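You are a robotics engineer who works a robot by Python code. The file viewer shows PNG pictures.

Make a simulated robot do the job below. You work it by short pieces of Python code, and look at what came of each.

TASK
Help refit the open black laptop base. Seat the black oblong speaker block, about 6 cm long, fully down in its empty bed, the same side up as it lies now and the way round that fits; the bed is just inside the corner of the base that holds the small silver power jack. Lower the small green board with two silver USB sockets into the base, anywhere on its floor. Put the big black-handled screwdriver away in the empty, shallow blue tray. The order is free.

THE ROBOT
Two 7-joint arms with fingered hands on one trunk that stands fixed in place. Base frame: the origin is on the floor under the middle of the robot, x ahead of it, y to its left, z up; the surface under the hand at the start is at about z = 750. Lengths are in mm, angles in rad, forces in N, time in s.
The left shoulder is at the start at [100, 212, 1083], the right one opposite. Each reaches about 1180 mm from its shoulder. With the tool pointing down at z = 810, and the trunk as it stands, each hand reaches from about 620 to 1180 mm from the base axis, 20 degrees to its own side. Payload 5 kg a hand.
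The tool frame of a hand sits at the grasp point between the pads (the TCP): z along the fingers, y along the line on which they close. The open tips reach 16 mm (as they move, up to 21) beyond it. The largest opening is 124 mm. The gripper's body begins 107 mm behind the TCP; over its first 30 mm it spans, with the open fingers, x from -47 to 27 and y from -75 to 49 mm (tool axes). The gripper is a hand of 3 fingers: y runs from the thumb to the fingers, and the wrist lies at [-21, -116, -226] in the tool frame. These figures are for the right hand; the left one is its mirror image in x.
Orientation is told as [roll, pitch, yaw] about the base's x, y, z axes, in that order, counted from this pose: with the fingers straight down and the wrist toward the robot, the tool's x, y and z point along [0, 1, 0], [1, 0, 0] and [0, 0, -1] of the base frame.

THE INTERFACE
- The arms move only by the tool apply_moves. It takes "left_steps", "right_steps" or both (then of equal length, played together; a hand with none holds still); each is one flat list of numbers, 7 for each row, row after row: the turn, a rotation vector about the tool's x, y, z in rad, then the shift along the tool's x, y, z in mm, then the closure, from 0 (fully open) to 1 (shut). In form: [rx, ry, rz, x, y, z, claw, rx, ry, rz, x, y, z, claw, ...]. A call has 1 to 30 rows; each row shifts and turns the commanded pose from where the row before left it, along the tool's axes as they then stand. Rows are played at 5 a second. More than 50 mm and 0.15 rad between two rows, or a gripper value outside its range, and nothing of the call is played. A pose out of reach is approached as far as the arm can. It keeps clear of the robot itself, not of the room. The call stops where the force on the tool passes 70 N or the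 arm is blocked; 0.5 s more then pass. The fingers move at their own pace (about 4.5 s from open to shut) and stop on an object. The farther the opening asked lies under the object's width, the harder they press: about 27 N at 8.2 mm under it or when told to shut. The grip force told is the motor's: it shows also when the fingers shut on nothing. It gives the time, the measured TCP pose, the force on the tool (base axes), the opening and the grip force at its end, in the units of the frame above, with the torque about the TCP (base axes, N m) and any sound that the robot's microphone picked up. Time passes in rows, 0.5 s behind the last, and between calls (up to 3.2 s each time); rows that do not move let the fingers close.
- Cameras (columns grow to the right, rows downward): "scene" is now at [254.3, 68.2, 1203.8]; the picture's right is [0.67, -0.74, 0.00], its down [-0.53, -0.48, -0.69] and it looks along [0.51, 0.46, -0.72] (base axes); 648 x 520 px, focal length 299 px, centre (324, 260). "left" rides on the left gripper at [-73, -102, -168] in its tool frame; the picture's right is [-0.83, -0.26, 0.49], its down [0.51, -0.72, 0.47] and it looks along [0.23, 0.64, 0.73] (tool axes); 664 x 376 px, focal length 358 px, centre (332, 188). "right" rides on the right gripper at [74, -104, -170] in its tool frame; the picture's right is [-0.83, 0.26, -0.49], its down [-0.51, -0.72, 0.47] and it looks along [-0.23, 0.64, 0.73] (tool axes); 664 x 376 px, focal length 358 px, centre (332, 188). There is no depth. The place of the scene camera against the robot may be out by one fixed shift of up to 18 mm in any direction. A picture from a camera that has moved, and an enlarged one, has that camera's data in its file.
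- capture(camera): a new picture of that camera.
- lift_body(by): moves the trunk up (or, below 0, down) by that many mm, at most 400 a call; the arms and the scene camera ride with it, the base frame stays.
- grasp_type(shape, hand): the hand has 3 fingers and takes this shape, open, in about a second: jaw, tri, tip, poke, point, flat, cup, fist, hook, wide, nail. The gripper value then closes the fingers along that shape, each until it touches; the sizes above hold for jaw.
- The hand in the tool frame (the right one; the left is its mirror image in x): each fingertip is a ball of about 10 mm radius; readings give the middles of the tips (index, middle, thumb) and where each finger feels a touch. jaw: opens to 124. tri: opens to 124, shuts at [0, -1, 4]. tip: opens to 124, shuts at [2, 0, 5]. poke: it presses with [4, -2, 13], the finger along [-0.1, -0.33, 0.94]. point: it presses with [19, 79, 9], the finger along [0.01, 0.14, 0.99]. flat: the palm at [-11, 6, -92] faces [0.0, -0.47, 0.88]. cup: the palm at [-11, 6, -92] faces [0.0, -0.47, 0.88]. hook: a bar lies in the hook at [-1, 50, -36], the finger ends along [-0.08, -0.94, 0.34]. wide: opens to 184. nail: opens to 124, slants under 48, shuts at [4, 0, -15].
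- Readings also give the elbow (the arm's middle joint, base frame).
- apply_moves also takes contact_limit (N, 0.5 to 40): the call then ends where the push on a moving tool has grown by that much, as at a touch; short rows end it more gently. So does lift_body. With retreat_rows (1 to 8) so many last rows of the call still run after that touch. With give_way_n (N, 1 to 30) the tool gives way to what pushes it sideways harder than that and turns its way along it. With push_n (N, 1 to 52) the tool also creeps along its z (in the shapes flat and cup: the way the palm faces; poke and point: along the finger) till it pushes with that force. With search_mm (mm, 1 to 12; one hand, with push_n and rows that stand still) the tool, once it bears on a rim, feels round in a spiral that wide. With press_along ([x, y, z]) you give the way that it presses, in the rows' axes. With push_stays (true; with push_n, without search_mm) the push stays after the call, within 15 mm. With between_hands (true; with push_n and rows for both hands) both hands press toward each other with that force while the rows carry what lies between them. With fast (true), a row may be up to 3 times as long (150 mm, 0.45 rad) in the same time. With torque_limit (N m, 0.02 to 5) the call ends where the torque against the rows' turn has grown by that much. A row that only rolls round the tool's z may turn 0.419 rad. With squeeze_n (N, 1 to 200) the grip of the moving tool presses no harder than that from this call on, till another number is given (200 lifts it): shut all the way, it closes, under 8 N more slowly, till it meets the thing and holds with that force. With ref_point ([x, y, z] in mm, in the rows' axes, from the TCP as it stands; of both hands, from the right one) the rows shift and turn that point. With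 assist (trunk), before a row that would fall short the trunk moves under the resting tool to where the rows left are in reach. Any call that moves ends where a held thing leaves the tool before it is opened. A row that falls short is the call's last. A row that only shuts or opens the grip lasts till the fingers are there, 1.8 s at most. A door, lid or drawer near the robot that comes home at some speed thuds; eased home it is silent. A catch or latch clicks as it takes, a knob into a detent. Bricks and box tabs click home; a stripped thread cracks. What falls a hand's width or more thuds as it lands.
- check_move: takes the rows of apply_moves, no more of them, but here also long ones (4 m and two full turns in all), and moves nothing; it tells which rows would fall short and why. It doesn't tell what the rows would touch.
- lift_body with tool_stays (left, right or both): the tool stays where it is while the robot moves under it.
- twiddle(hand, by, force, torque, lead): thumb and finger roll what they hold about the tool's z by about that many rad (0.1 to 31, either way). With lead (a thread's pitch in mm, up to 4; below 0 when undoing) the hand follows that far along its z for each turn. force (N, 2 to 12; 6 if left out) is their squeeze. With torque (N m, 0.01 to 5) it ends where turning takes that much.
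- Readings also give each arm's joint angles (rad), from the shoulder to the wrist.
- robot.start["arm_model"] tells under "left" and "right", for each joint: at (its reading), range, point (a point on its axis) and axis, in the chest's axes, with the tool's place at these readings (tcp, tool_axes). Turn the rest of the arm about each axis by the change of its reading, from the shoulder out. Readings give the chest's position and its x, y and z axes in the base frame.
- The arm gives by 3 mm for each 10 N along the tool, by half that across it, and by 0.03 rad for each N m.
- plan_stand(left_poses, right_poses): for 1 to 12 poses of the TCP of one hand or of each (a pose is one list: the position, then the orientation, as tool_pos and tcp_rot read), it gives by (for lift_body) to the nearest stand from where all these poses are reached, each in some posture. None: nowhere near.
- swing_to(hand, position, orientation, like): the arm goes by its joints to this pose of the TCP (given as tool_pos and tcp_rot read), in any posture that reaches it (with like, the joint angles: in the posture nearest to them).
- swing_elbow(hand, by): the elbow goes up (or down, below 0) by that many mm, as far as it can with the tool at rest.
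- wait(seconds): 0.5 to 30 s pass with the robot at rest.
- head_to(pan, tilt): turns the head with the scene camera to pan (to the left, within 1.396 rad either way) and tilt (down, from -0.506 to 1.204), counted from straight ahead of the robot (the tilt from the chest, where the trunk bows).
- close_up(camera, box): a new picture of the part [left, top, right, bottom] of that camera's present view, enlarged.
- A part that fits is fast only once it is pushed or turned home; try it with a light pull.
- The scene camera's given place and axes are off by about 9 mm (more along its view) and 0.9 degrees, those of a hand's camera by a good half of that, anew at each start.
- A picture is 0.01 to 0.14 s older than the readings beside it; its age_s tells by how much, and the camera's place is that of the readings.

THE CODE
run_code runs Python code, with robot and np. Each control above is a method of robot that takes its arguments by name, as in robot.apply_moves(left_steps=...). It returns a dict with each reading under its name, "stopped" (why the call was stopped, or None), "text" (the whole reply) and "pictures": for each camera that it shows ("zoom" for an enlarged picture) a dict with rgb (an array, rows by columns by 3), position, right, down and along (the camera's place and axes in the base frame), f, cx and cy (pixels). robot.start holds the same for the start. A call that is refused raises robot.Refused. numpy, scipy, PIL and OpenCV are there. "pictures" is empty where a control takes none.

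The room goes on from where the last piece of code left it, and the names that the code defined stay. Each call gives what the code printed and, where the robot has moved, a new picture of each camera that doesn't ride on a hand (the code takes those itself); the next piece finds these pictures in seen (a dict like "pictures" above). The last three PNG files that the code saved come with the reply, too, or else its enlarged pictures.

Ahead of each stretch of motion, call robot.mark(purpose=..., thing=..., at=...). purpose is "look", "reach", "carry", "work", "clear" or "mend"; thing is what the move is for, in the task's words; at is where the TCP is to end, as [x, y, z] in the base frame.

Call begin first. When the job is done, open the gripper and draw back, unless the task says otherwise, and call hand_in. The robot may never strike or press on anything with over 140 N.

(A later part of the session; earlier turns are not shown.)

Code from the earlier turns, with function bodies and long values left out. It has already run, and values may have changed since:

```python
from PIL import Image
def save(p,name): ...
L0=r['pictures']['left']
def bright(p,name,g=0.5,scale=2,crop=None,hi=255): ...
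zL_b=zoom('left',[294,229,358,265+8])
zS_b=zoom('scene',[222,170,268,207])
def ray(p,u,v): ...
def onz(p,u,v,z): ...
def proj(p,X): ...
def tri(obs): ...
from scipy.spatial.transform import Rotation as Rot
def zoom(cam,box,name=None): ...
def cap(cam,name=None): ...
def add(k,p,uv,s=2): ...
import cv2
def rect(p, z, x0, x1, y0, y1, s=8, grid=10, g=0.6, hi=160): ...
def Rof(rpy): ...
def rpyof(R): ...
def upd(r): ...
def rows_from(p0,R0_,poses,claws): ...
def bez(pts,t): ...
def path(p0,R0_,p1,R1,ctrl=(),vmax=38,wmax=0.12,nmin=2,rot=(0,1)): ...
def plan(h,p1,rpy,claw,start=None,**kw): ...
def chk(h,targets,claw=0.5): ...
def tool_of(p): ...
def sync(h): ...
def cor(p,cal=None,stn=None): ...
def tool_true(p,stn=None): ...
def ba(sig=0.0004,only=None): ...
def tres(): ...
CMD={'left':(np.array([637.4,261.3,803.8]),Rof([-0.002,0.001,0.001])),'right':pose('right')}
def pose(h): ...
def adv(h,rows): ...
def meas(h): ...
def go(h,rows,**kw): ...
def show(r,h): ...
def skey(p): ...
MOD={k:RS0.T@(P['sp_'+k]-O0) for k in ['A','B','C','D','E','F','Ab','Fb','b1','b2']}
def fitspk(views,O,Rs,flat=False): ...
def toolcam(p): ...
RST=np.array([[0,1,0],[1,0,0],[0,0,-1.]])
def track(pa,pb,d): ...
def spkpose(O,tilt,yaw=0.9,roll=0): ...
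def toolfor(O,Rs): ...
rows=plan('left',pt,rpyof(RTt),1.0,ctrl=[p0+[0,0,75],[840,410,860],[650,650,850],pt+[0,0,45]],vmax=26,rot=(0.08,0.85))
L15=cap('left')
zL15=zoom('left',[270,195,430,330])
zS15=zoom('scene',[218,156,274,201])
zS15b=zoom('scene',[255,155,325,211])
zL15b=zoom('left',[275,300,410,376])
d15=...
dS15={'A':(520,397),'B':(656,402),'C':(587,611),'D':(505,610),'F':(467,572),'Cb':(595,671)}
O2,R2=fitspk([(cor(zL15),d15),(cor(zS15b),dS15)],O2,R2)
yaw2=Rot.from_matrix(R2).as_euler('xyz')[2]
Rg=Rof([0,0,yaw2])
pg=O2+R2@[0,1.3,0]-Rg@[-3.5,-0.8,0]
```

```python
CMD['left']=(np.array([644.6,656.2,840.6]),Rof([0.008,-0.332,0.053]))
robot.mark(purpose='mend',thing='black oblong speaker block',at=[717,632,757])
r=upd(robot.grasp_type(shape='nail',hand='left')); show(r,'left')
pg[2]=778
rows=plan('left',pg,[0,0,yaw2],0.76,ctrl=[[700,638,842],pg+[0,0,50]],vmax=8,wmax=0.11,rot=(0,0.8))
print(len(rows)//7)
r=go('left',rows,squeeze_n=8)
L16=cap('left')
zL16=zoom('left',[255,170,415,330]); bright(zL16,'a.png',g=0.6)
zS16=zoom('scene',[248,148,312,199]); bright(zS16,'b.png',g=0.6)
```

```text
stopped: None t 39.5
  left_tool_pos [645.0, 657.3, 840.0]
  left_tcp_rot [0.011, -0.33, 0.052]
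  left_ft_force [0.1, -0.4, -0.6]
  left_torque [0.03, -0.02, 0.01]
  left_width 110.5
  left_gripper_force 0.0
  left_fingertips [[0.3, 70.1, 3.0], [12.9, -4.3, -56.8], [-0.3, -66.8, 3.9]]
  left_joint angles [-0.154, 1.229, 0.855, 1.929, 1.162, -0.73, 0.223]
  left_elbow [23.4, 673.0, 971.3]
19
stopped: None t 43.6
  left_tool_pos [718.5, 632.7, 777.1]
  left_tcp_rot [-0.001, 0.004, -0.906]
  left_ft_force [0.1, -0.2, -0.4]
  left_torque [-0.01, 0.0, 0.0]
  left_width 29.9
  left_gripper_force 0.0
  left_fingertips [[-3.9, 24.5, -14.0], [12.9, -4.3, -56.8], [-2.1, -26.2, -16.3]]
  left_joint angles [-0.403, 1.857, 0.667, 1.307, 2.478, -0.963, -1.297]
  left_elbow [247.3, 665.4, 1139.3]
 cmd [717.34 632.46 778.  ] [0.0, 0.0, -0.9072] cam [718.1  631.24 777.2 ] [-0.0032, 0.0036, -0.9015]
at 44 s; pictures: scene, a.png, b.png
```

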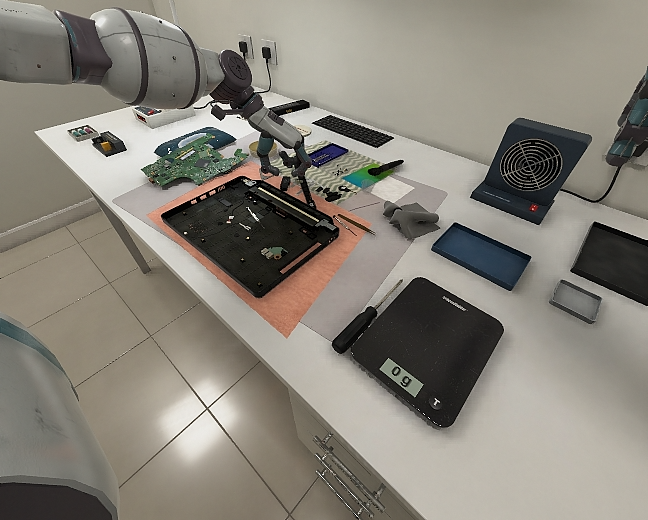

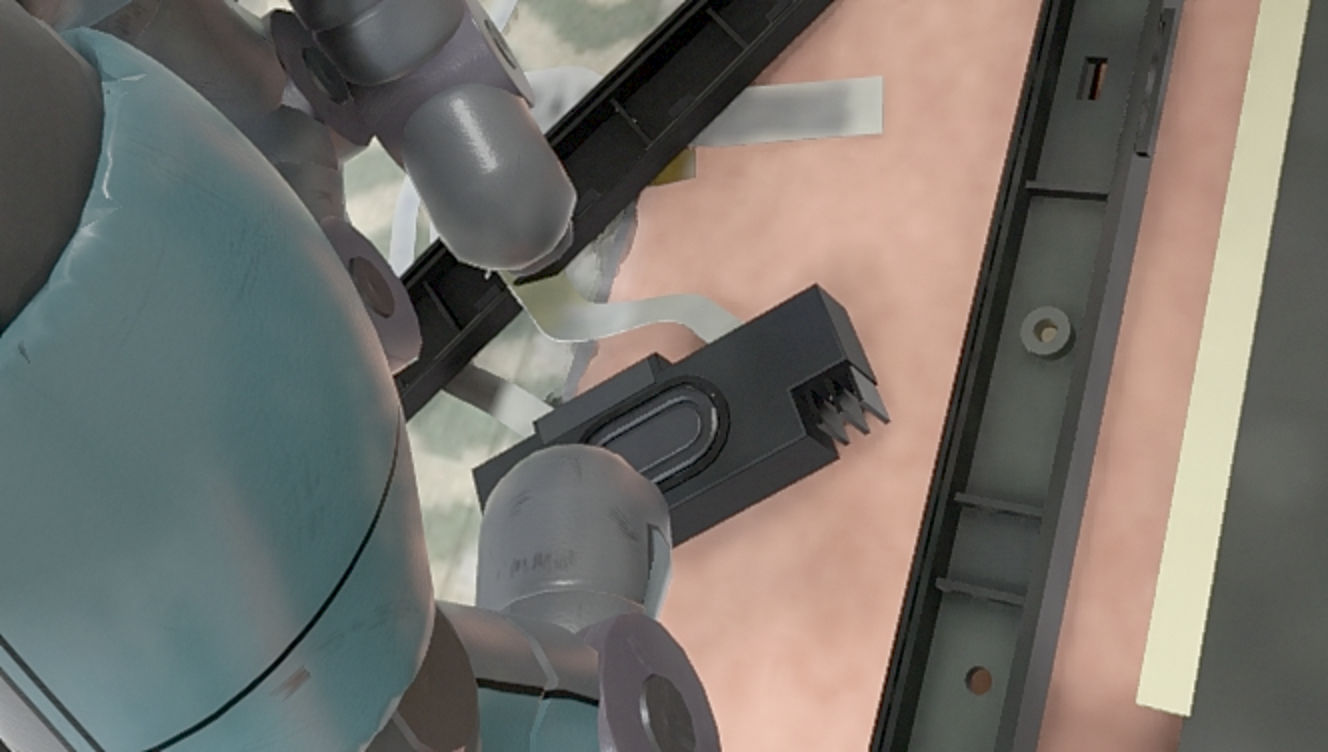

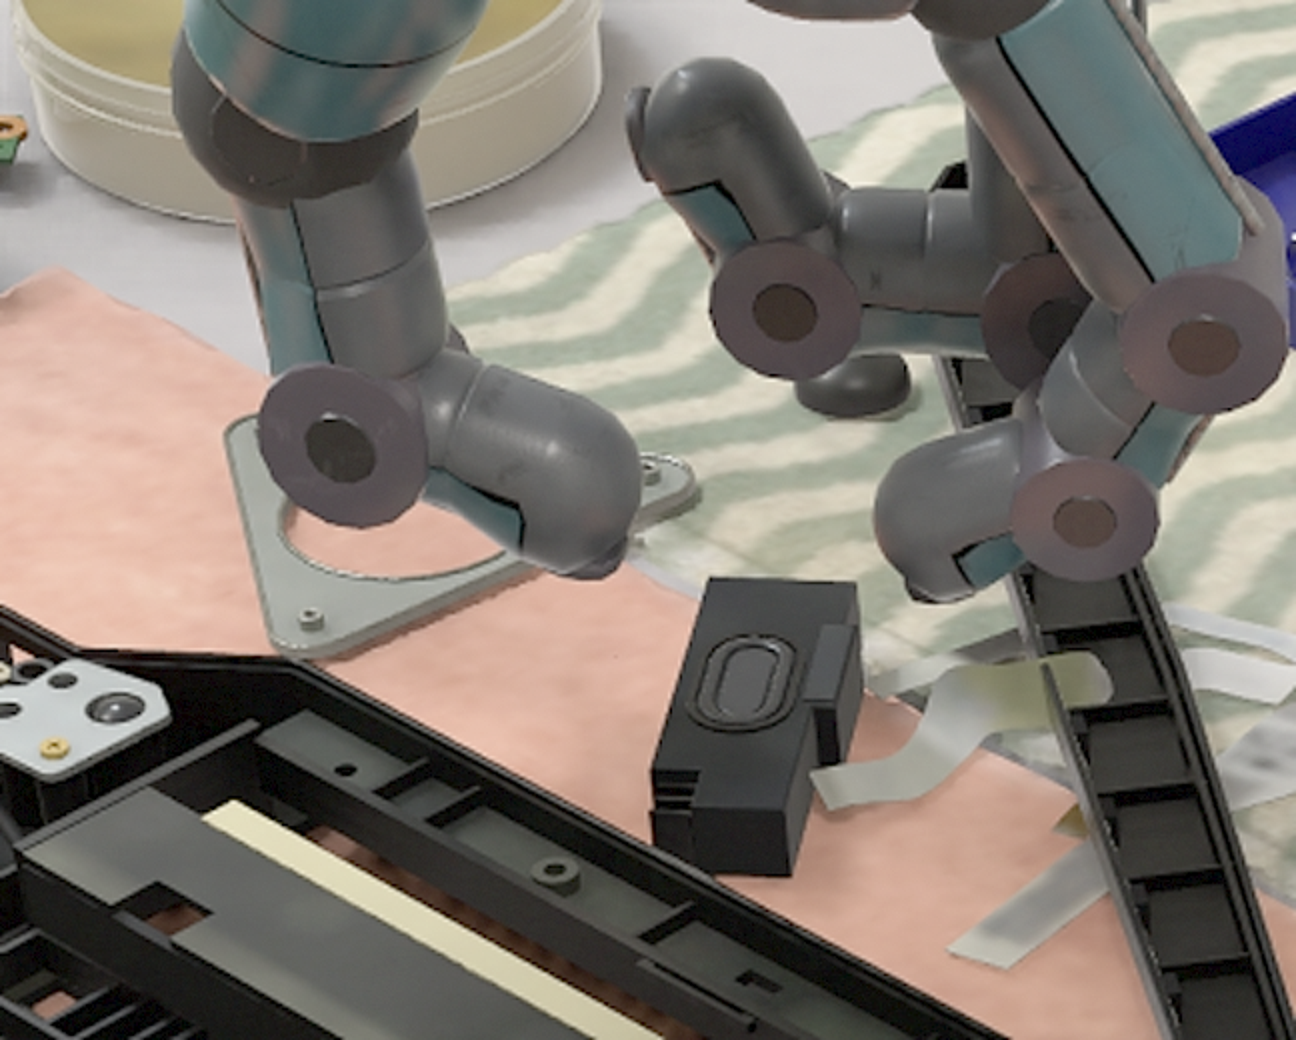

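```python
d16={'B':(472,470),'C':(817,284),'D':(846,361),'E':(788,391),'F':(806,434),'Fb':(839,458),'b1':(533,422),'b2':(657,352),'Db':(878,383)}
dS16={'A':(709,578),'B':(857,583),'C':(782,811),'D':(693,809),'F':(652,769),'Cb':(791,876)}
for k in ['B','C','D','F']: add('s2_'+k,zL16,d16[k])
for k in dS16: add('s2_'+k,zS16,dS16[k])
add('rboss',zL16,(1044,331));add('rboss',zS16,(555,870));add('rhole',zL16,(978,680));add('rhole',zS16,(346,769));add('rhole',zL15,(811,550))
add('k16t',zL16,(667,717));add('k16t',zS16,(339,448));add('k16i',zL16,(498,42));add('k16i',zS16,(1084,521))
P=ba(only=['s2','k16'])
O2,R2=fitspk([(cor(zL15),d15),(cor(zS15b),dS15),(cor(zL16),d16),(cor(zS16),dS16)],O2,R2)
tp,TR=tool_true(L16);print(tp,'spk in tool',TR.T@(O2-tp),np.degrees(Rot.from_matrix(TR.T@R2).as_euler('xyz')))
for k in['k16t','k16i']:print(k,TR.T@(P[k]-tp))
zS16b=zoom('scene',[268,160,304,189]); bright(zS16b,'a.png',g=0.6)
c=cor(zS16b);im=cv2.imread('a.png')
for y in range(-40,45,5):
    a=proj(c,tp+TR@[-3,y,-30])*2;b=proj(c,tp+TR@[-3,y,5])*2;cv2.line(im,tuple(a.astype(int)),tuple(b.astype(int)),(255,255,0),1);cv2.putText(im,str(y),tuple(b.astype(int)+[-10,15]),0,0.5,(0,0,255),1)
for z in range(-30,10,5):
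    a=proj(c,tp+TR@[-3,-40,z])*2;b=proj(c,tp+TR@[-3,40,z])*2;cv2.line(im,tuple(a.astype(int)),tuple(b.astype(int)),(255,255,0),1);cv2.putText(im,str(z),tuple(((a+b)/2).astype(int)),0,0.5,(0,0,255),1)
cv2.imwrite('b.png',im)
```

```text
cost 178.5222491966656 354 max 3.2734578945727693
scene [-4.41  0.3   4.05] [ 0.16  0.09 -0.3 ] sd [1.07 0.93 0.97] [0.08 0.08 0.08]
left [  2.07  -3.27 -16.37] [-0.76  0.55  0.06] sd [0.44 0.45 0.67] [0.08 0.08 0.08]
right [ 0.27  4.3  -0.57] [-0.2   0.   -0.17] sd [1.19 1.37 1.18] [0.14 0.14 0.12]
left [ 338.4  508.9 1204.7] [-0.41  0.04 -0.42] [-0.   -0.01 -0.03]
left [411.6 375.4 923.2] [-1.21 -0.6  -0.23] [ 0.02 -0.03 -0.01]
left [ 432.8  369.6 1002. ] [0.72 2.13 0.39] [-0.03  0.02  0.04]
left [497.7 573.3 964.5] [ 0.79 -0.12  0.63] [0.01 0.03 0.01]
left [529.4 188.9 922.9] [ 0.26 -0.34 -0.  ] [ 0.01  0.   -0.  ]
left [535.4 189.2 971.8] [ 0.25 -0.23  0.57] [-0.02 -0.01  0.02]
left [597.9 666.2 944. ] [-0.18 -0.47 -0.32] [ 0.02 -0.01  0.  ]
left [786.6 276.1 967.3] [ 0.75 -0.24 -0.18] [ 0.02  0.06 -0.02]
left [790.3 275.4 937.7] [-1.17  0.61 -0.34] [-0.03 -0.04 -0.01]
right [ 695.8  113.3 1207.4] [ 0.08 -0.11 -0.33] [-0.02  0.   -0.02]
right [ 695.8  113.6 1207.4] [-0.06  0.36  0.32] [ 0.01 -0.    0.02]
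scene [ 254.    68.5 1204.3] [-0.02 -0.01 -0.01] [ 0.   -0.01 -0.  ]
scene [ 254.1   68.2 1204.1] [0.03 0.03 0.01] [-0.  0. -0.]
scene [ 254.2   68.2 1204.1] [ 0.02 -0.02 -0.02] [0. 0. 0.]
scene [ 254.2   68.2 1204.2] [-0.01 -0.01 -0.01] [ 0. -0.  0.]
scene [ 254.2   68.6 1204.6] [ 0.02  0.01 -0.02] [-0.01  0.    0.  ]
scene [ 254.3   68.2 1203.8] [-0.05  0.04  0.05] [-0. -0.  0.]
scene [ 254.5   68.3 1204. ] [ 0.01 -0.05 -0.  ] [ 0.01  0.   -0.  ]
t_fl [862.89 213.58 763.65] [0.37, 0.72, 0.6] [0.93 0.52 0.88]
s2_A [728.32 656.5  765.78] [0.02, 0.03, 0.04] [0.81 0.65 0.76]
s2_B [741.23 640.87 765.43] [0.15, 0.17, 0.15, 0.12] [0.7  0.55 0.7 ]
s2_C [695.53 606.3  765.86] [0.22, 0.09, 0.1, 0.03] [0.62 0.52 0.65]
s2_D [688.5  615.98 765.16] [0.09, 0.13, 0.05, 0.08] [0.62 0.53 0.65]
s2_F [690.94 626.4  765.7 ] [0.19, 0.16, 0.09, 0.05] [0.63 0.53 0.66]
s2_Cb [695.78 606.19 755.69] [0.09, 0.04, 0.12] [0.69 0.56 0.71]
k16t [676.85 665.09 803.25] [0.1, 0.1] [0.68 0.55 0.74]
k16i [735.79 588.69 797.74] [0.09, 0.09] [0.67 0.53 0.67]
spk [713.03 630.39 755.55] [ -0.24  -0.16 -52.03] rms 1.14 sd [0.06 0.03 0.06] [0.17 0.14 0.06]
[718.13 630.96 777.79] spk in tool [-4.28 -2.65 22.26] [179.93   0.35  90.37]
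k16t [-11.28 -52.46 -25.25]
k16i [-12.44  44.05 -20.05]
at 44 s; pictures: a.png, b.png
```

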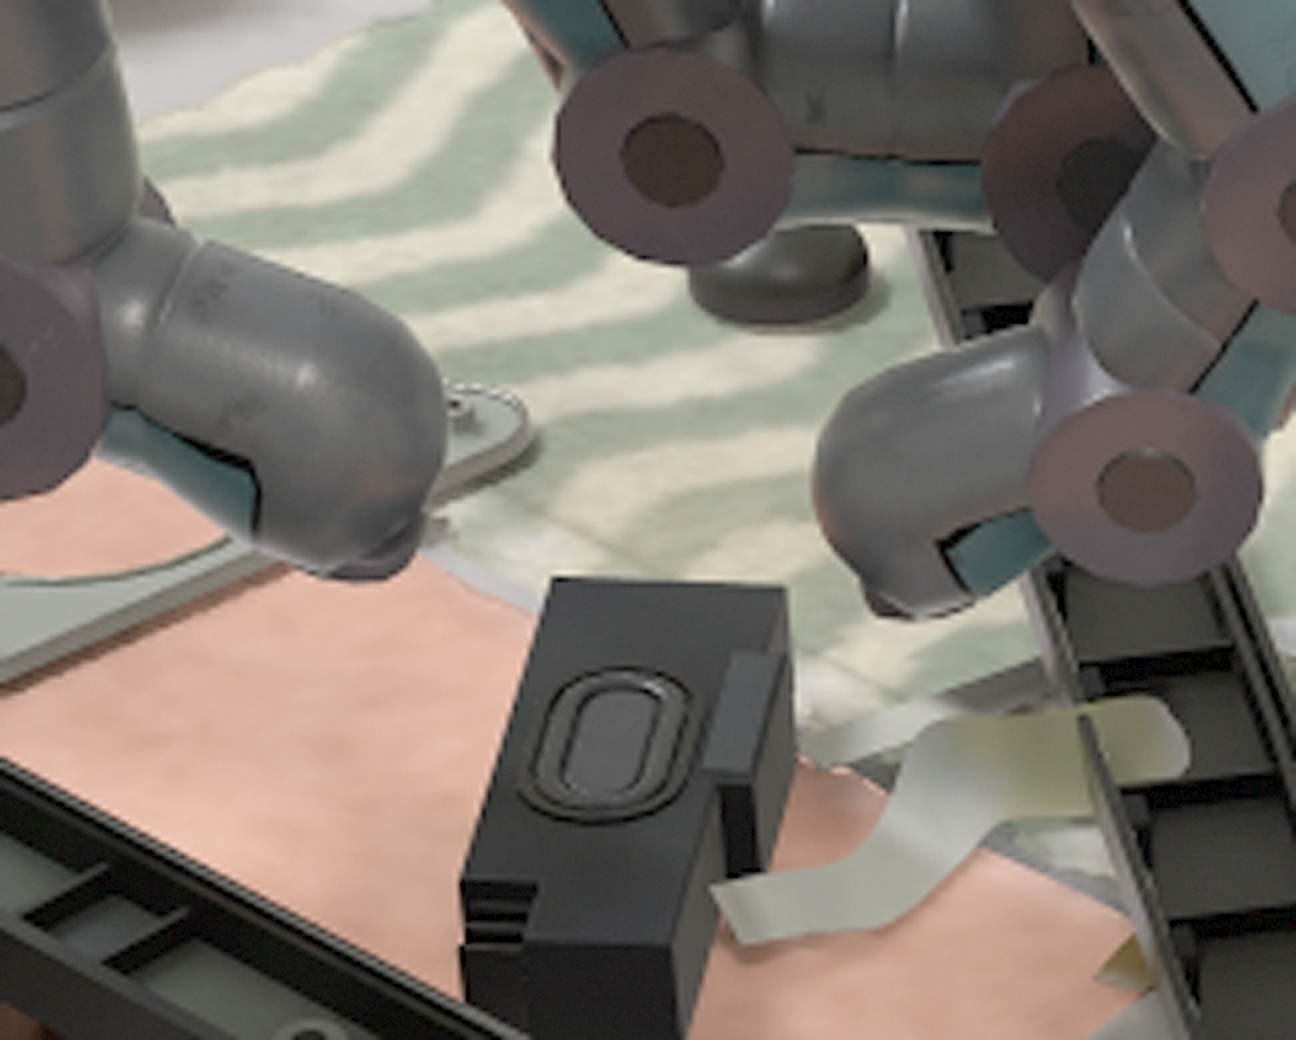

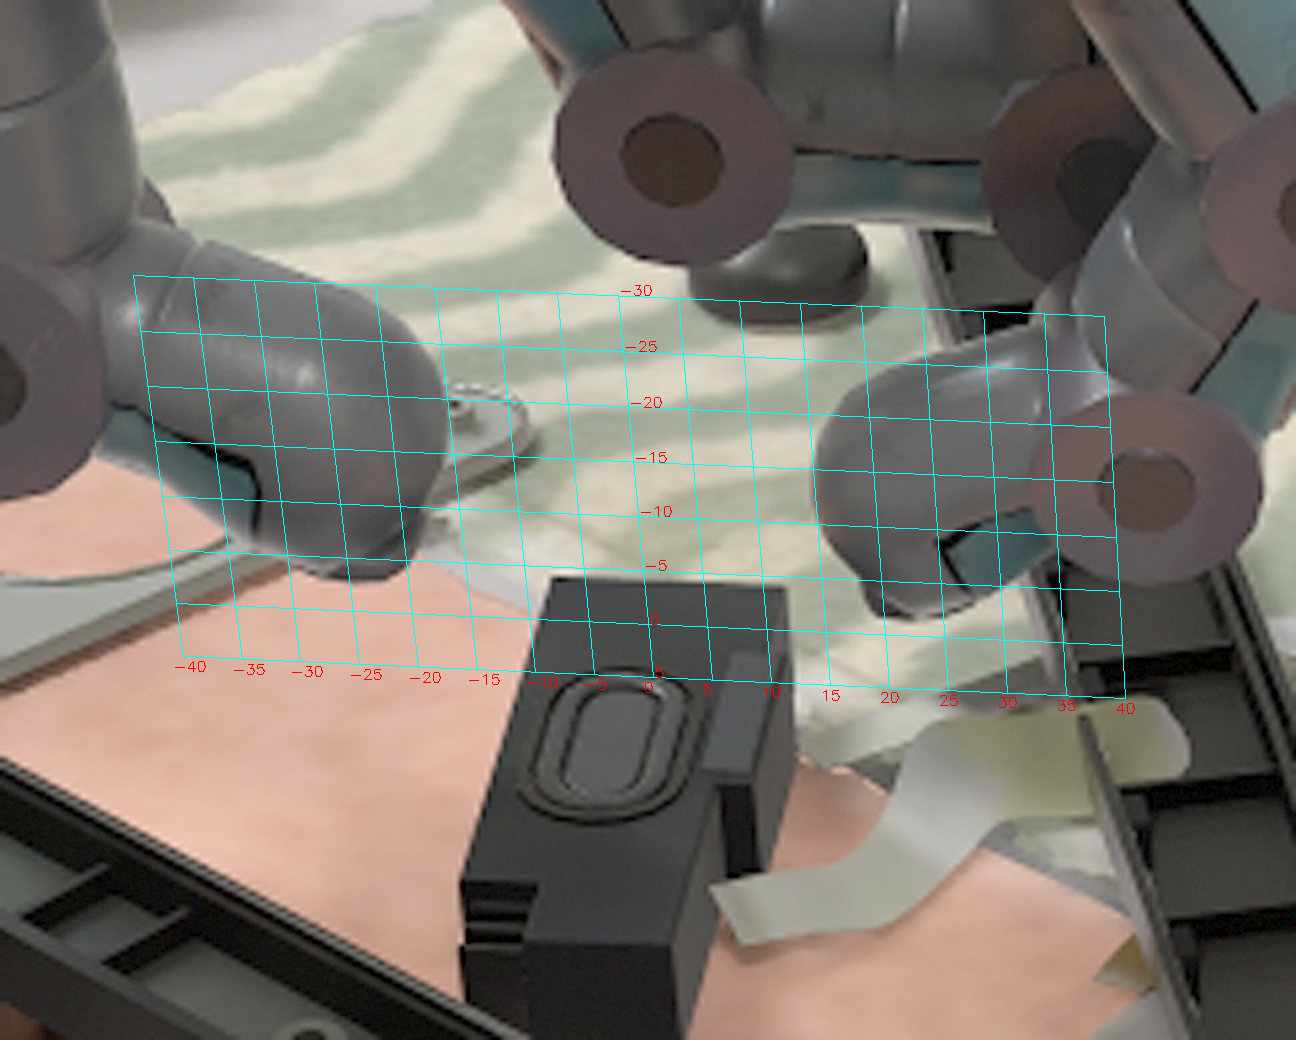

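```python
p0,Rc=pose('left')
tgt=p0+Rc@np.array([0.6,-2.2,23.0])
rows=plan('left',tgt,rpyof(Rc),0.76,ctrl=[p0+Rc@np.array([0.6,-2.2,8])],vmax=5)
r=go('left',rows,contact_limit=3)
L17=cap('left')
zL17=zoom('left',[255,170,415,300]); bright(zL17,'a.png',g=0.6)
zS17=zoom('scene',[255,155,315,203]); bright(zS17,'b.png',g=0.6)
print({k:proj(cor(zL17),O2+R2@MOD[k])*2 for k in ['C','D','E','F','Fb','b1','b2']})
```

```text
stopped: None t 45.3
  left_tool_pos [716.8, 634.7, 754.7]
  left_tcp_rot [-0.001, 0.004, -0.904]
  left_ft_force [0.9, -0.1, -0.2]
  left_torque [0.01, 0.03, 0.02]
  left_width 29.9
  left_gripper_force 0.1
  left_fingertips [[-3.9, 24.5, -14.0], [12.9, -4.3, -56.8], [-2.1, -26.2, -16.3]]
  left_joint angles [-0.452, 1.861, 0.672, 1.293, 2.508, -0.939, -1.337]
  left_elbow [251.9, 664.0, 1131.4]
 cmd [716.46 634.56 755.  ] [0.0, 0.0, -0.9072] cam [715.59 634.88 755.  ] [-0.0041, 0.0049, -0.9001]
{'C': array([748.56, 227.31]), 'D': array([783.97, 323.74]), 'E': array([710.94, 365.23]), 'F': array([730.61, 422.15]), 'Fb': array([777.99, 456.19]), 'b1': array([383.33, 415.07]), 'b2': array([542.01, 321.1 ])}
at 45 s; pictures: scene, a.png, b.png
```

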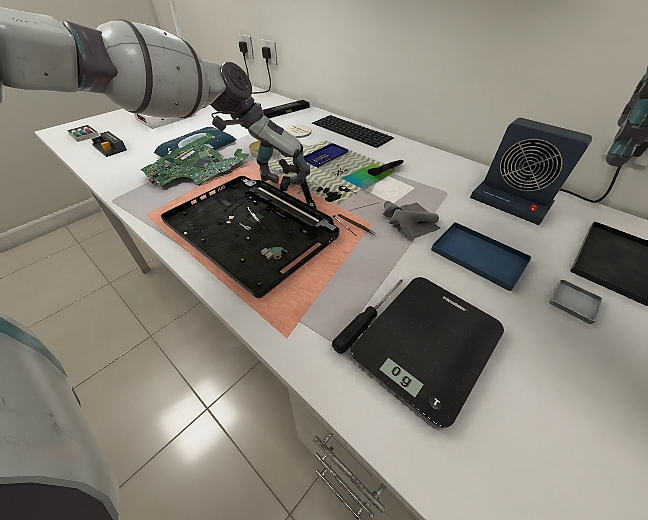

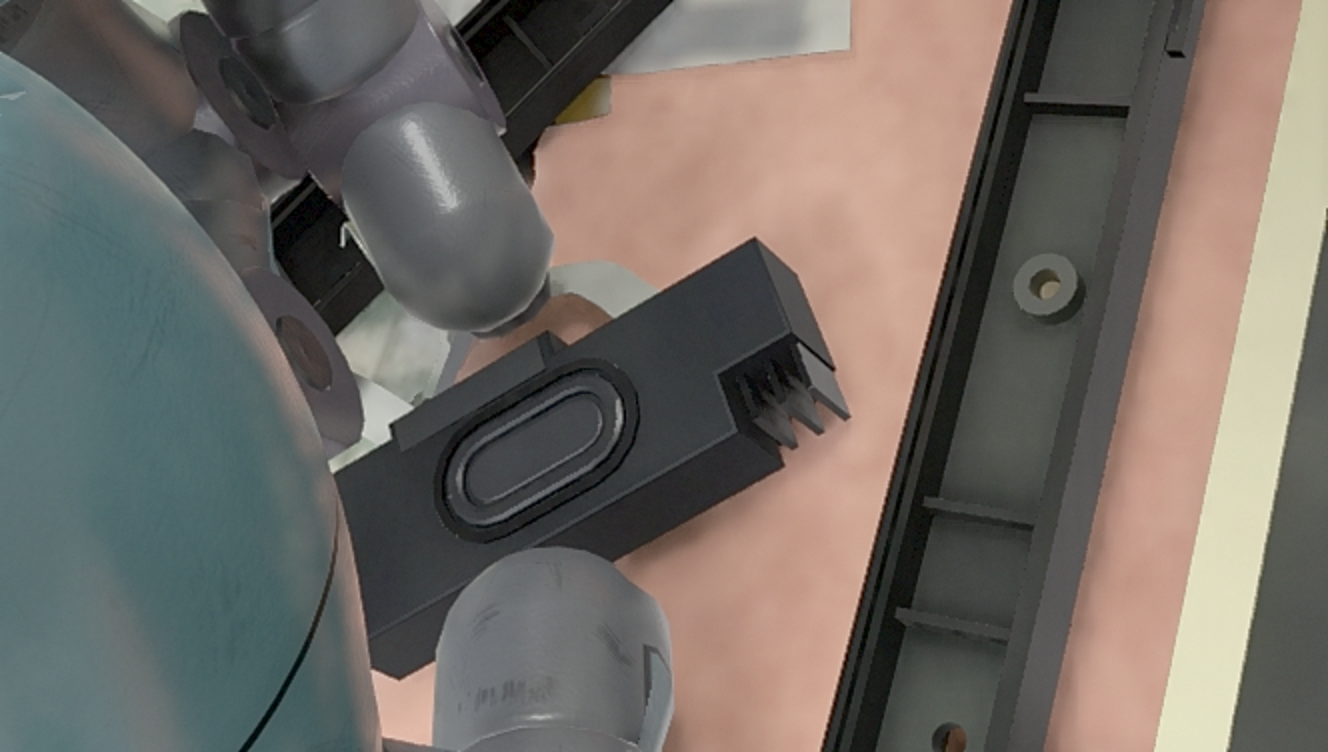

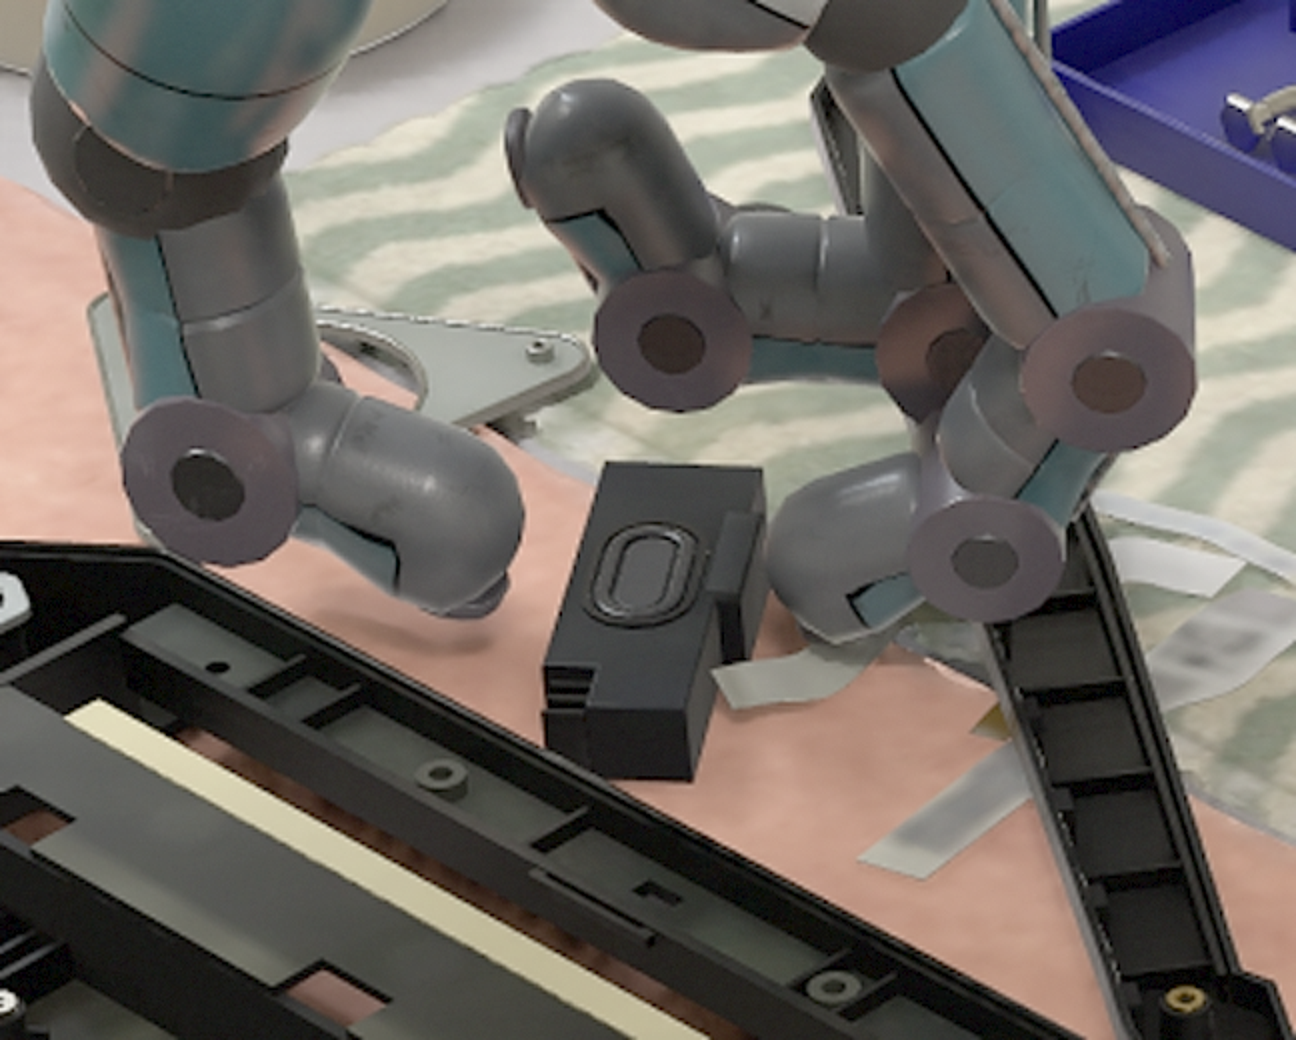

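```python
d17={'C':(755,236),'D':(790,332),'E':(718,373),'F':(737,430),'Fb':(784,464),'b1':(389,424),'b2':(549,330),'Db':(836,367),'Ab':(398,680)}
fitspk([(toolcam(zL17),d17)],np.array([0,0,0.]),RST,True)
r=go('left',[0,0,0,0,0,0,1.0]*3,squeeze_n=10)
L18=cap('left')
zL18=zoom('left',[255,170,415,300]); bright(zL18,'a.png',g=0.6)
zS18=zoom('scene',[255,155,315,203]); bright(zS18,'b.png',g=0.6)
```

```text
spk [-5.08  0.77 -0.27] [-180.     -0.01   90.33] rms 1.0 sd [0.1  0.16 0.26] [0.06 0.06 0.09]
stopped: None t 47.2
  left_tool_pos [716.9, 634.9, 755.6]
  left_tcp_rot [-0.001, 0.006, -0.906]
  left_ft_force [1.4, -0.2, 0.6]
  left_mean force [0.11, 0.03, 0.53]
  left_torque [0.01, 0.04, 0.01]
  left_width 13.7
  left_gripper_force 9.7
  left_fingertips [[-5.6, 16.0, -12.7], [12.3, -3.9, -66.9], [-3.3, -20.8, -16.6]]
  left_touch [[0.4, 9.0, -5.5], None, [1.0, -13.2, -7.0]]
  left_joint angles [-0.45, 1.861, 0.672, 1.293, 2.506, -0.939, -1.335]
  left_elbow [251.9, 664.0, 1131.4]
 cmd [716.46 634.56 755.  ] [0.0, 0.0, -0.9072] cam [716.59 634.84 756.4 ] [-0.0036, 0.0052, -0.9011]
at 47 s; pictures: scene, a.png, b.png
```

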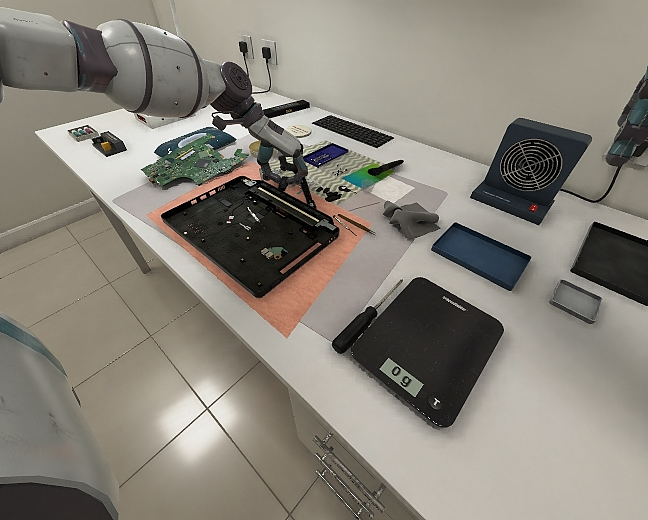

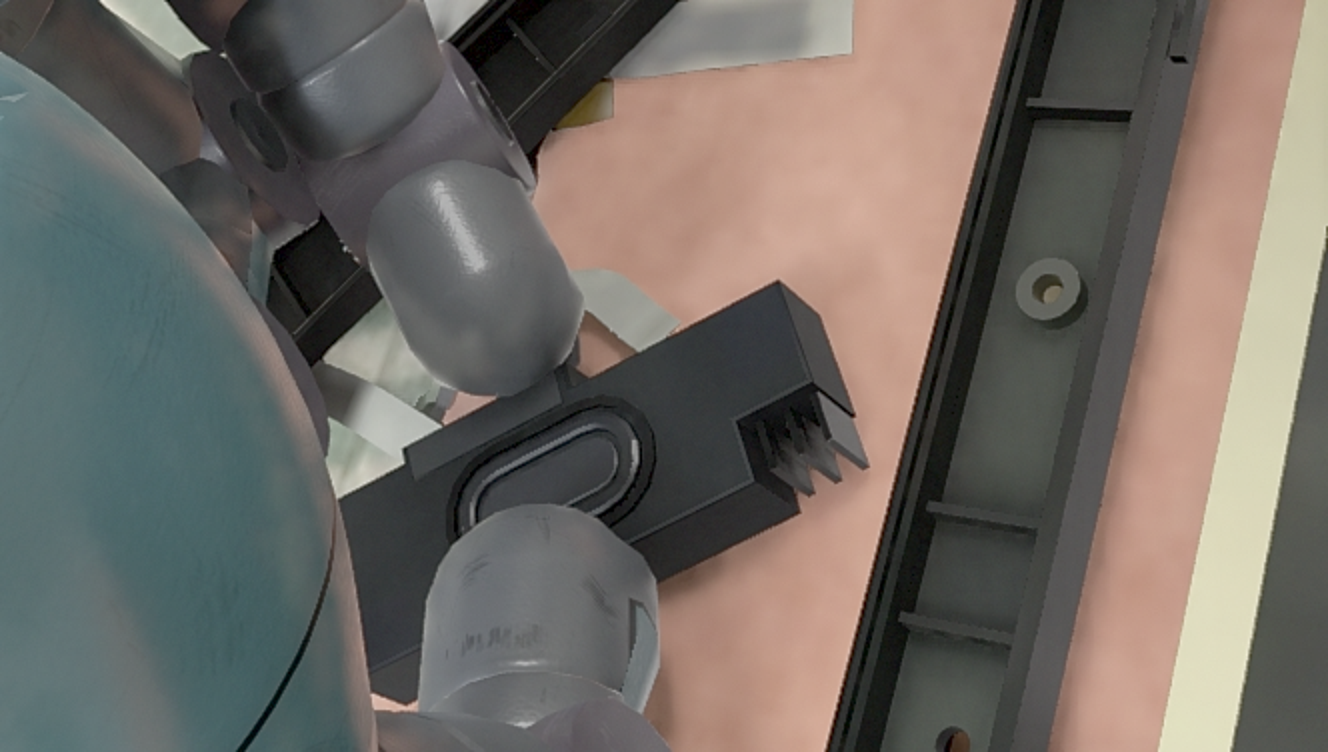

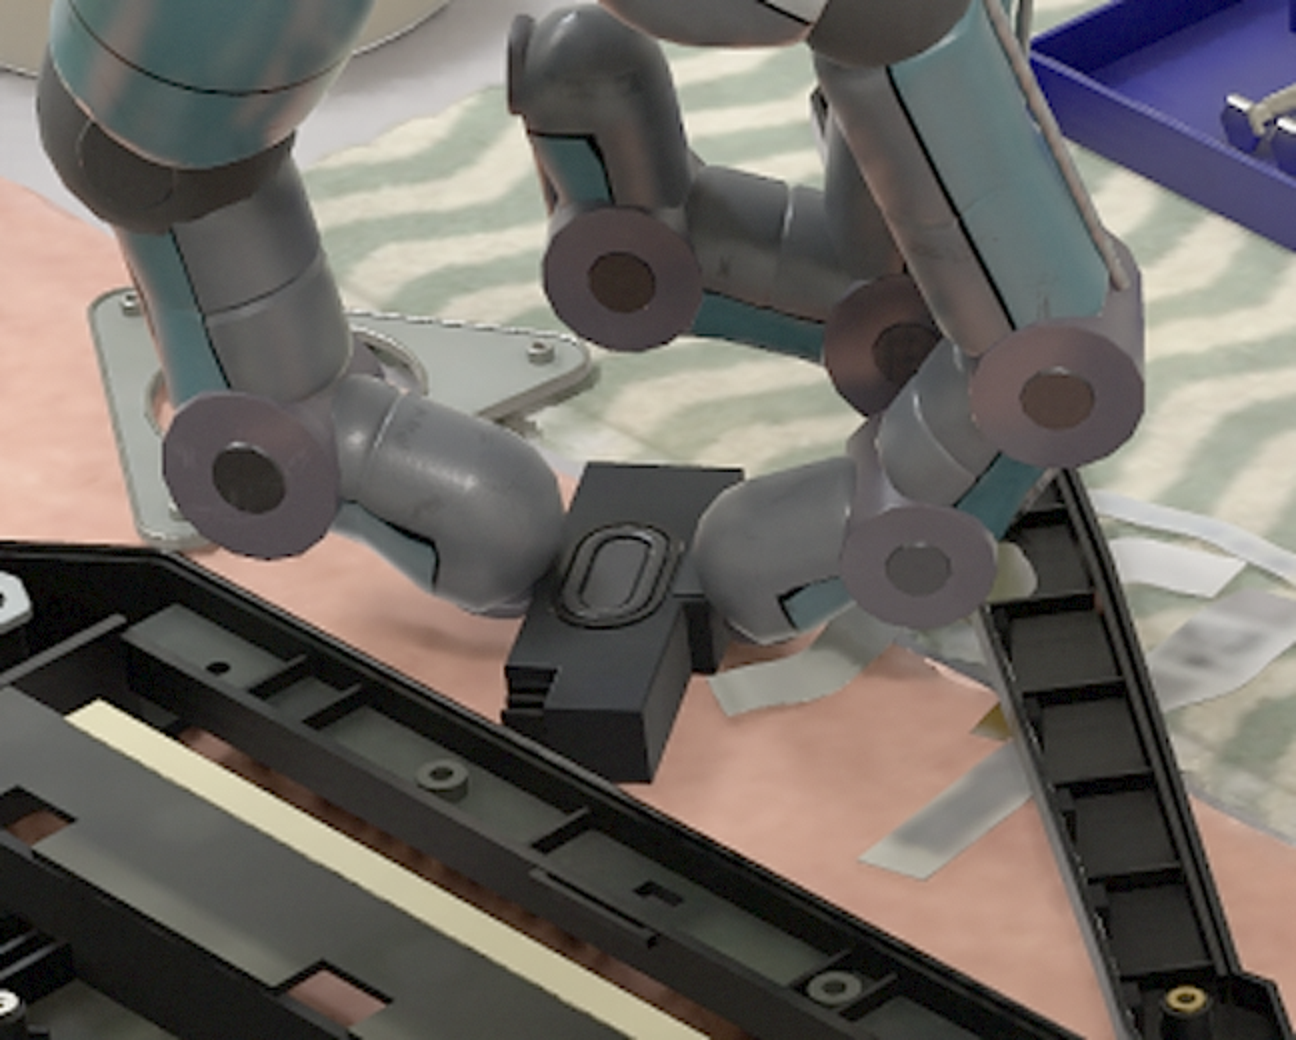

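```python
robot.mark(purpose='carry',thing='black oblong speaker block',at=[615,701,765])
r=go('left',[0,0,0,0,0,-3,1.0]+[0,0,0,0,0,-7,1.0]*4+[0,0,0,0,0,-3,1.0])
L19=cap('left')
zL19=zoom('left',[255,170,415,300]); bright(zL19,'a.png',g=0.6)
zS19=zoom('scene',[255,146,315,194]); bright(zS19,'b.png',g=0.6)
d18={'C':(779,280),'D':(811,380),'E':(736,419),'F':(754,479),'Fb':(801,513),'b1':(402,449),'Db':(857,414),'Ab':(409,703)}
fitspk([(toolcam(zL18),d18)],np.array([0,0,0.]),RST)
d19=track(zL18,zL19,d18);print(d19)
Ot,Rt=fitspk([(toolcam(zL19),d19)],np.array([0,0,0.]),RST)
```

```text
stopped: None t 48.9
  left_tool_pos [717.4, 634.7, 787.6]
  left_tcp_rot [-0.001, 0.004, -0.904]
  left_ft_force [-0.5, 0.5, -0.3]
  left_torque [0.01, 0.0, 0.01]
  left_width 13.6
  left_gripper_force 10.3
  left_fingertips [[-5.6, 16.0, -12.7], [13.4, -3.2, -71.2], [-3.3, -20.8, -16.6]]
  left_touch [[0.9, 9.1, -5.6], None, [2.2, -13.9, -5.5]]
  left_joint angles [-0.382, 1.848, 0.668, 1.309, 2.461, -0.983, -1.283]
  left_elbow [245.0, 667.5, 1142.3]
 cmd [716.46 634.56 789.  ] [0.0, 0.0, -0.9072] cam [716.29 634.71 787.86] [-0.0039, 0.0045, -0.902]
spk [-5.25 -3.05  0.7 ] [179.71   1.45  93.3 ] rms 1.8 sd [0.18 0.25 0.4 ] [0.32 0.25 0.15]
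{'C': (784.4000244140625, 286.79998779296875), 'D': (816.7999877929688, 387.79998779296875), 'E': (741.7999877929688, 425.0), 'F': (757.2999877929688, 476.79998779296875), 'Fb': (799.7999877929688, 517.0999755859375), 'b1': (367.0, 356.6000061035156), 'Db': (855.2999877929688, 846.7999877929688), 'Ab': (406.20001220703125, 702.2000122070312)}
spk [ -9.32 -15.07 -13.56] [-179.45  -22.75  109.36] rms 114.44 sd [0.16 0.21 0.35] [0.24 0.18 0.13]
at 49 s; pictures: scene, a.png, b.png
```

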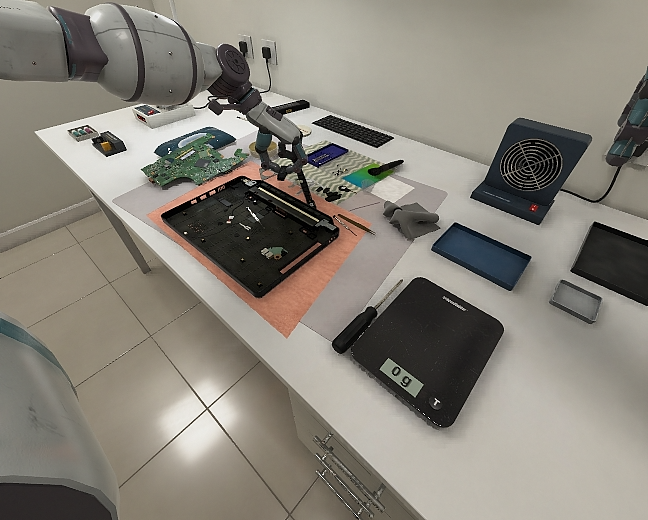

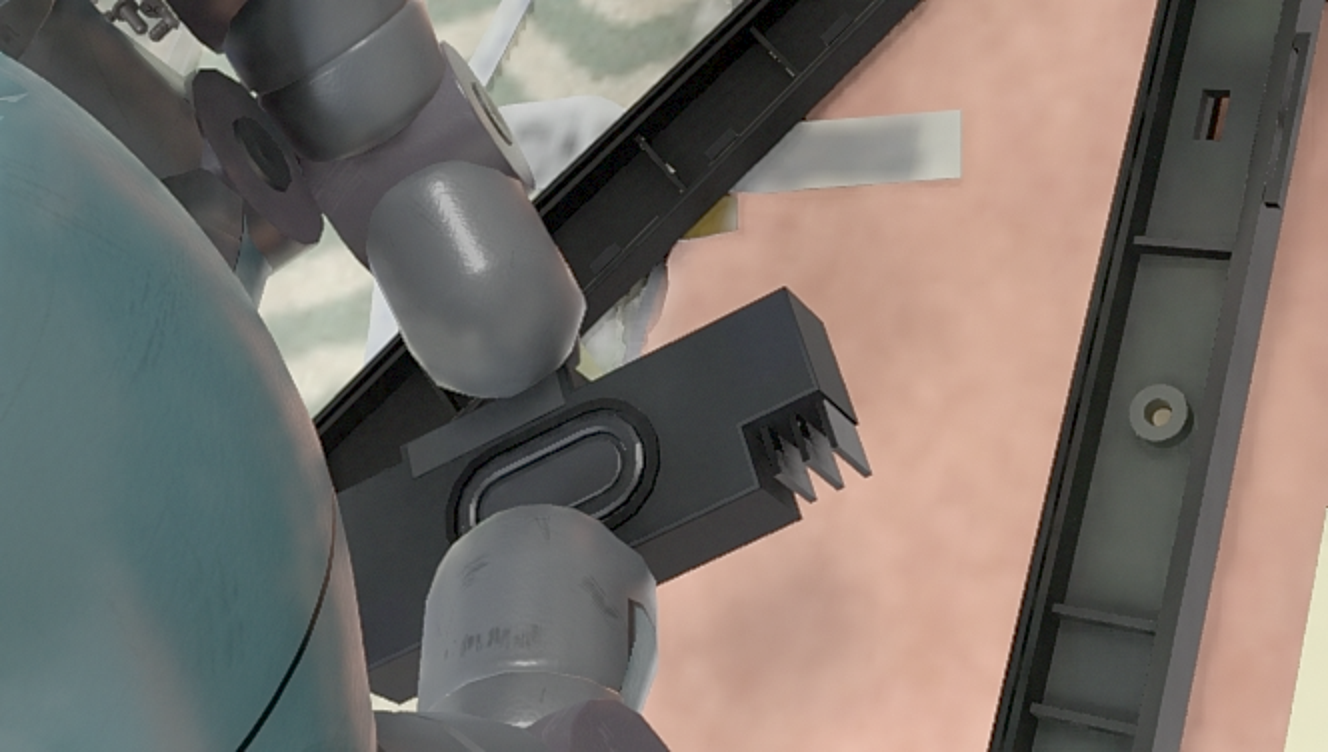

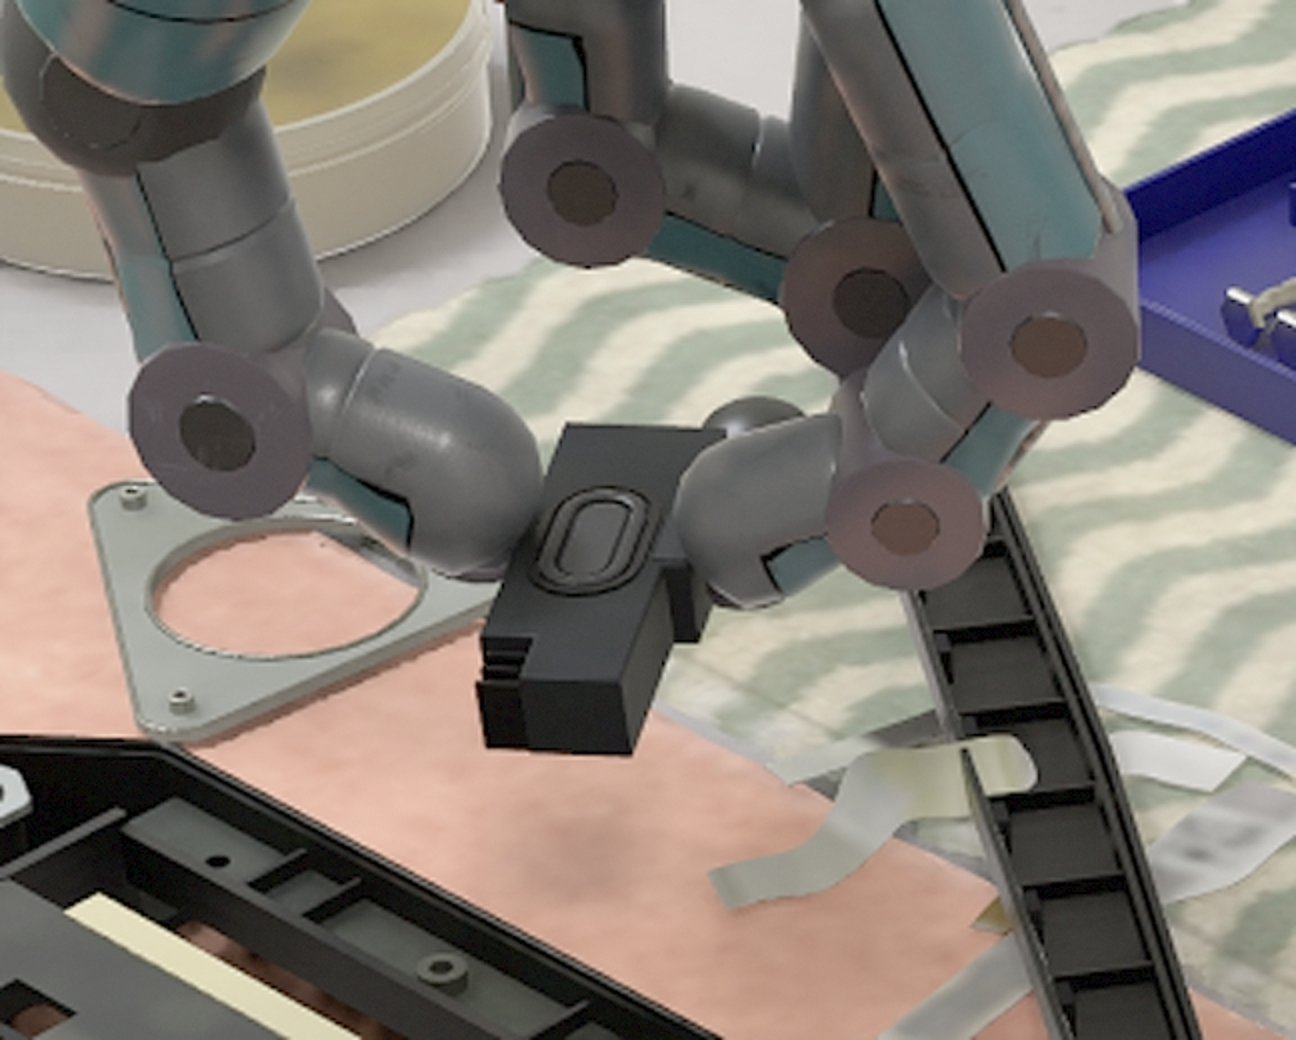

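```python
d19={'C':(785,287),'D':(816,388),'E':(740,426),'F':(757,486),'Fb':(802,518),'b1':(401,446),'Db':(859,421),'Ab':(401,703)}
dS19={'A':(566,423),'C':(621,683),'D':(520,680),'F':(480,636),'Cb':(632,756),'E':(531,638),'Db':(529,750)}
Ot,Rt=fitspk([(toolcam(zL19),d19)],np.array([0,0,0.]),RST)
Ow,Rw=fitspk([(cor(zL19),d19),(cor(zS19),dS19)],O2+[0,0,32],R2)
tp,TR=tool_of(zL19);Ot=TR.T@(Ow-tp);Rt=TR.T@Rw;print(Ot,np.degrees(Rot.from_matrix(Rt).as_euler('xyz')))
c=cor(zL15b)
for nm,uv,z in [('plateNL',(523,508),775),('plate left',(516,385),775),('plateN',(538,512),775),('plateNR',(772,392),775),('rwall far L',(871,502),766.3),('rwall far R',(885,496),766.3),('rwall L',(906,750),766.3),('cable',(870,535),763)]: print(nm,onz(c,uv[0]/2,uv[1]/2,z))
pt,RTt=toolfor(*spkpose([614.6,697.2,785],18));print(pt,rpyof(RTt))
p0,Rc=pose('left')
rows=plan('left',pt,rpyof(RTt),1.0,ctrl=[p0+[-10,7,22],pt+[5,-3,28]],vmax=10,wmax=0.07,rot=(0.0,0.93))
print(len(rows)//7)
for i in range(0,len(rows)//7,2): print(adv('left',rows[:7*i+7])[0])
ck=robot.check_move(left_steps=rows)['text'];print(ck)
if ck.startswith('every row') and len(rows)<=210:
    r=go('left',rows)
    L20=cap('left')
    zL20=zoom('left',[270,195,430,330]); bright(zL20,'a.png',g=0.6,hi=180)
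    zS20=zoom('scene',[218,159,274,204]); bright(zS20,'b.png',g=0.6,hi=180)
```

```text
spk [-5.1  -3.34  0.45] [-178.71    1.93   93.96] rms 1.45 sd [0.18 0.24 0.39] [0.33 0.26 0.15]
spk [711.16 633.94 786.22] [  1.76  -1.66 -55.25] rms 1.65 sd [0.08 0.05 0.11] [0.26 0.22 0.1 ]
[-4.5  -2.57  1.67] [-178.      1.91   93.57]
plateNL [627.   691.99 775.  ]
plate left [636.59 692.16 775.  ]
plateN [626.24 690.75 775.  ]
plateNR [627.76 671.12 775.  ]
rwall far L [622.97 668.97 766.3 ]
rwall far R [622.99 667.84 766.3 ]
rwall L [605.71 668.73 766.3 ]
cable [622.86 671.04 763.  ]
[616.31 701.93 787.08] [-0.05 -0.28  0.08]
24
[715.97 634.9  789.96]
[711.7  637.83 794.77]
[702.42 644.15 800.05]
[692.09 651.14 803.4 ]
[681.52 658.28 805.47]
[670.84 665.48 806.56]
[660.13 672.7  806.77]
[649.42 679.89 806.03]
[638.81 687.01 804.14]
[628.5  693.9  800.55]
[619.7  699.74 794.12]
[616.55 701.79 788.18]
every row is in reach
left fingertips at the last pose, as now bent (base frame): [[629.0, 698.0, 805.0], [593.0, 716.0, 854.0], [593.0, 697.0, 797.0]]
stopped: None t 54.0
  left_tool_pos [617.1, 702.0, 787.7]
  left_tcp_rot [-0.048, -0.279, 0.077]
  left_ft_force [0.2, -0.7, -0.4]
  left_torque [0.02, -0.02, 0.0]
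  left_width 13.6
  left_gripper_force 9.5
  left_fingertips [[-5.6, 16.0, -12.7], [13.4, -3.2, -71.2], [-3.3, -20.8, -16.6]]
  left_touch [[0.4, 9.0, -6.1], None, [1.8, -13.8, -6.1]]
  left_joint angles [-0.208, 1.194, 0.85, 1.815, 1.347, -0.677, 0.03]
  left_elbow [2.2, 668.9, 963.3]
 cmd [616.31 701.93 787.08] [-0.0524, -0.2782, 0.0793] cam [617.46 701.72 787.98] [-0.0529, -0.2796, 0.0777]
at 54 s; pictures: scene, a.png, b.png
```

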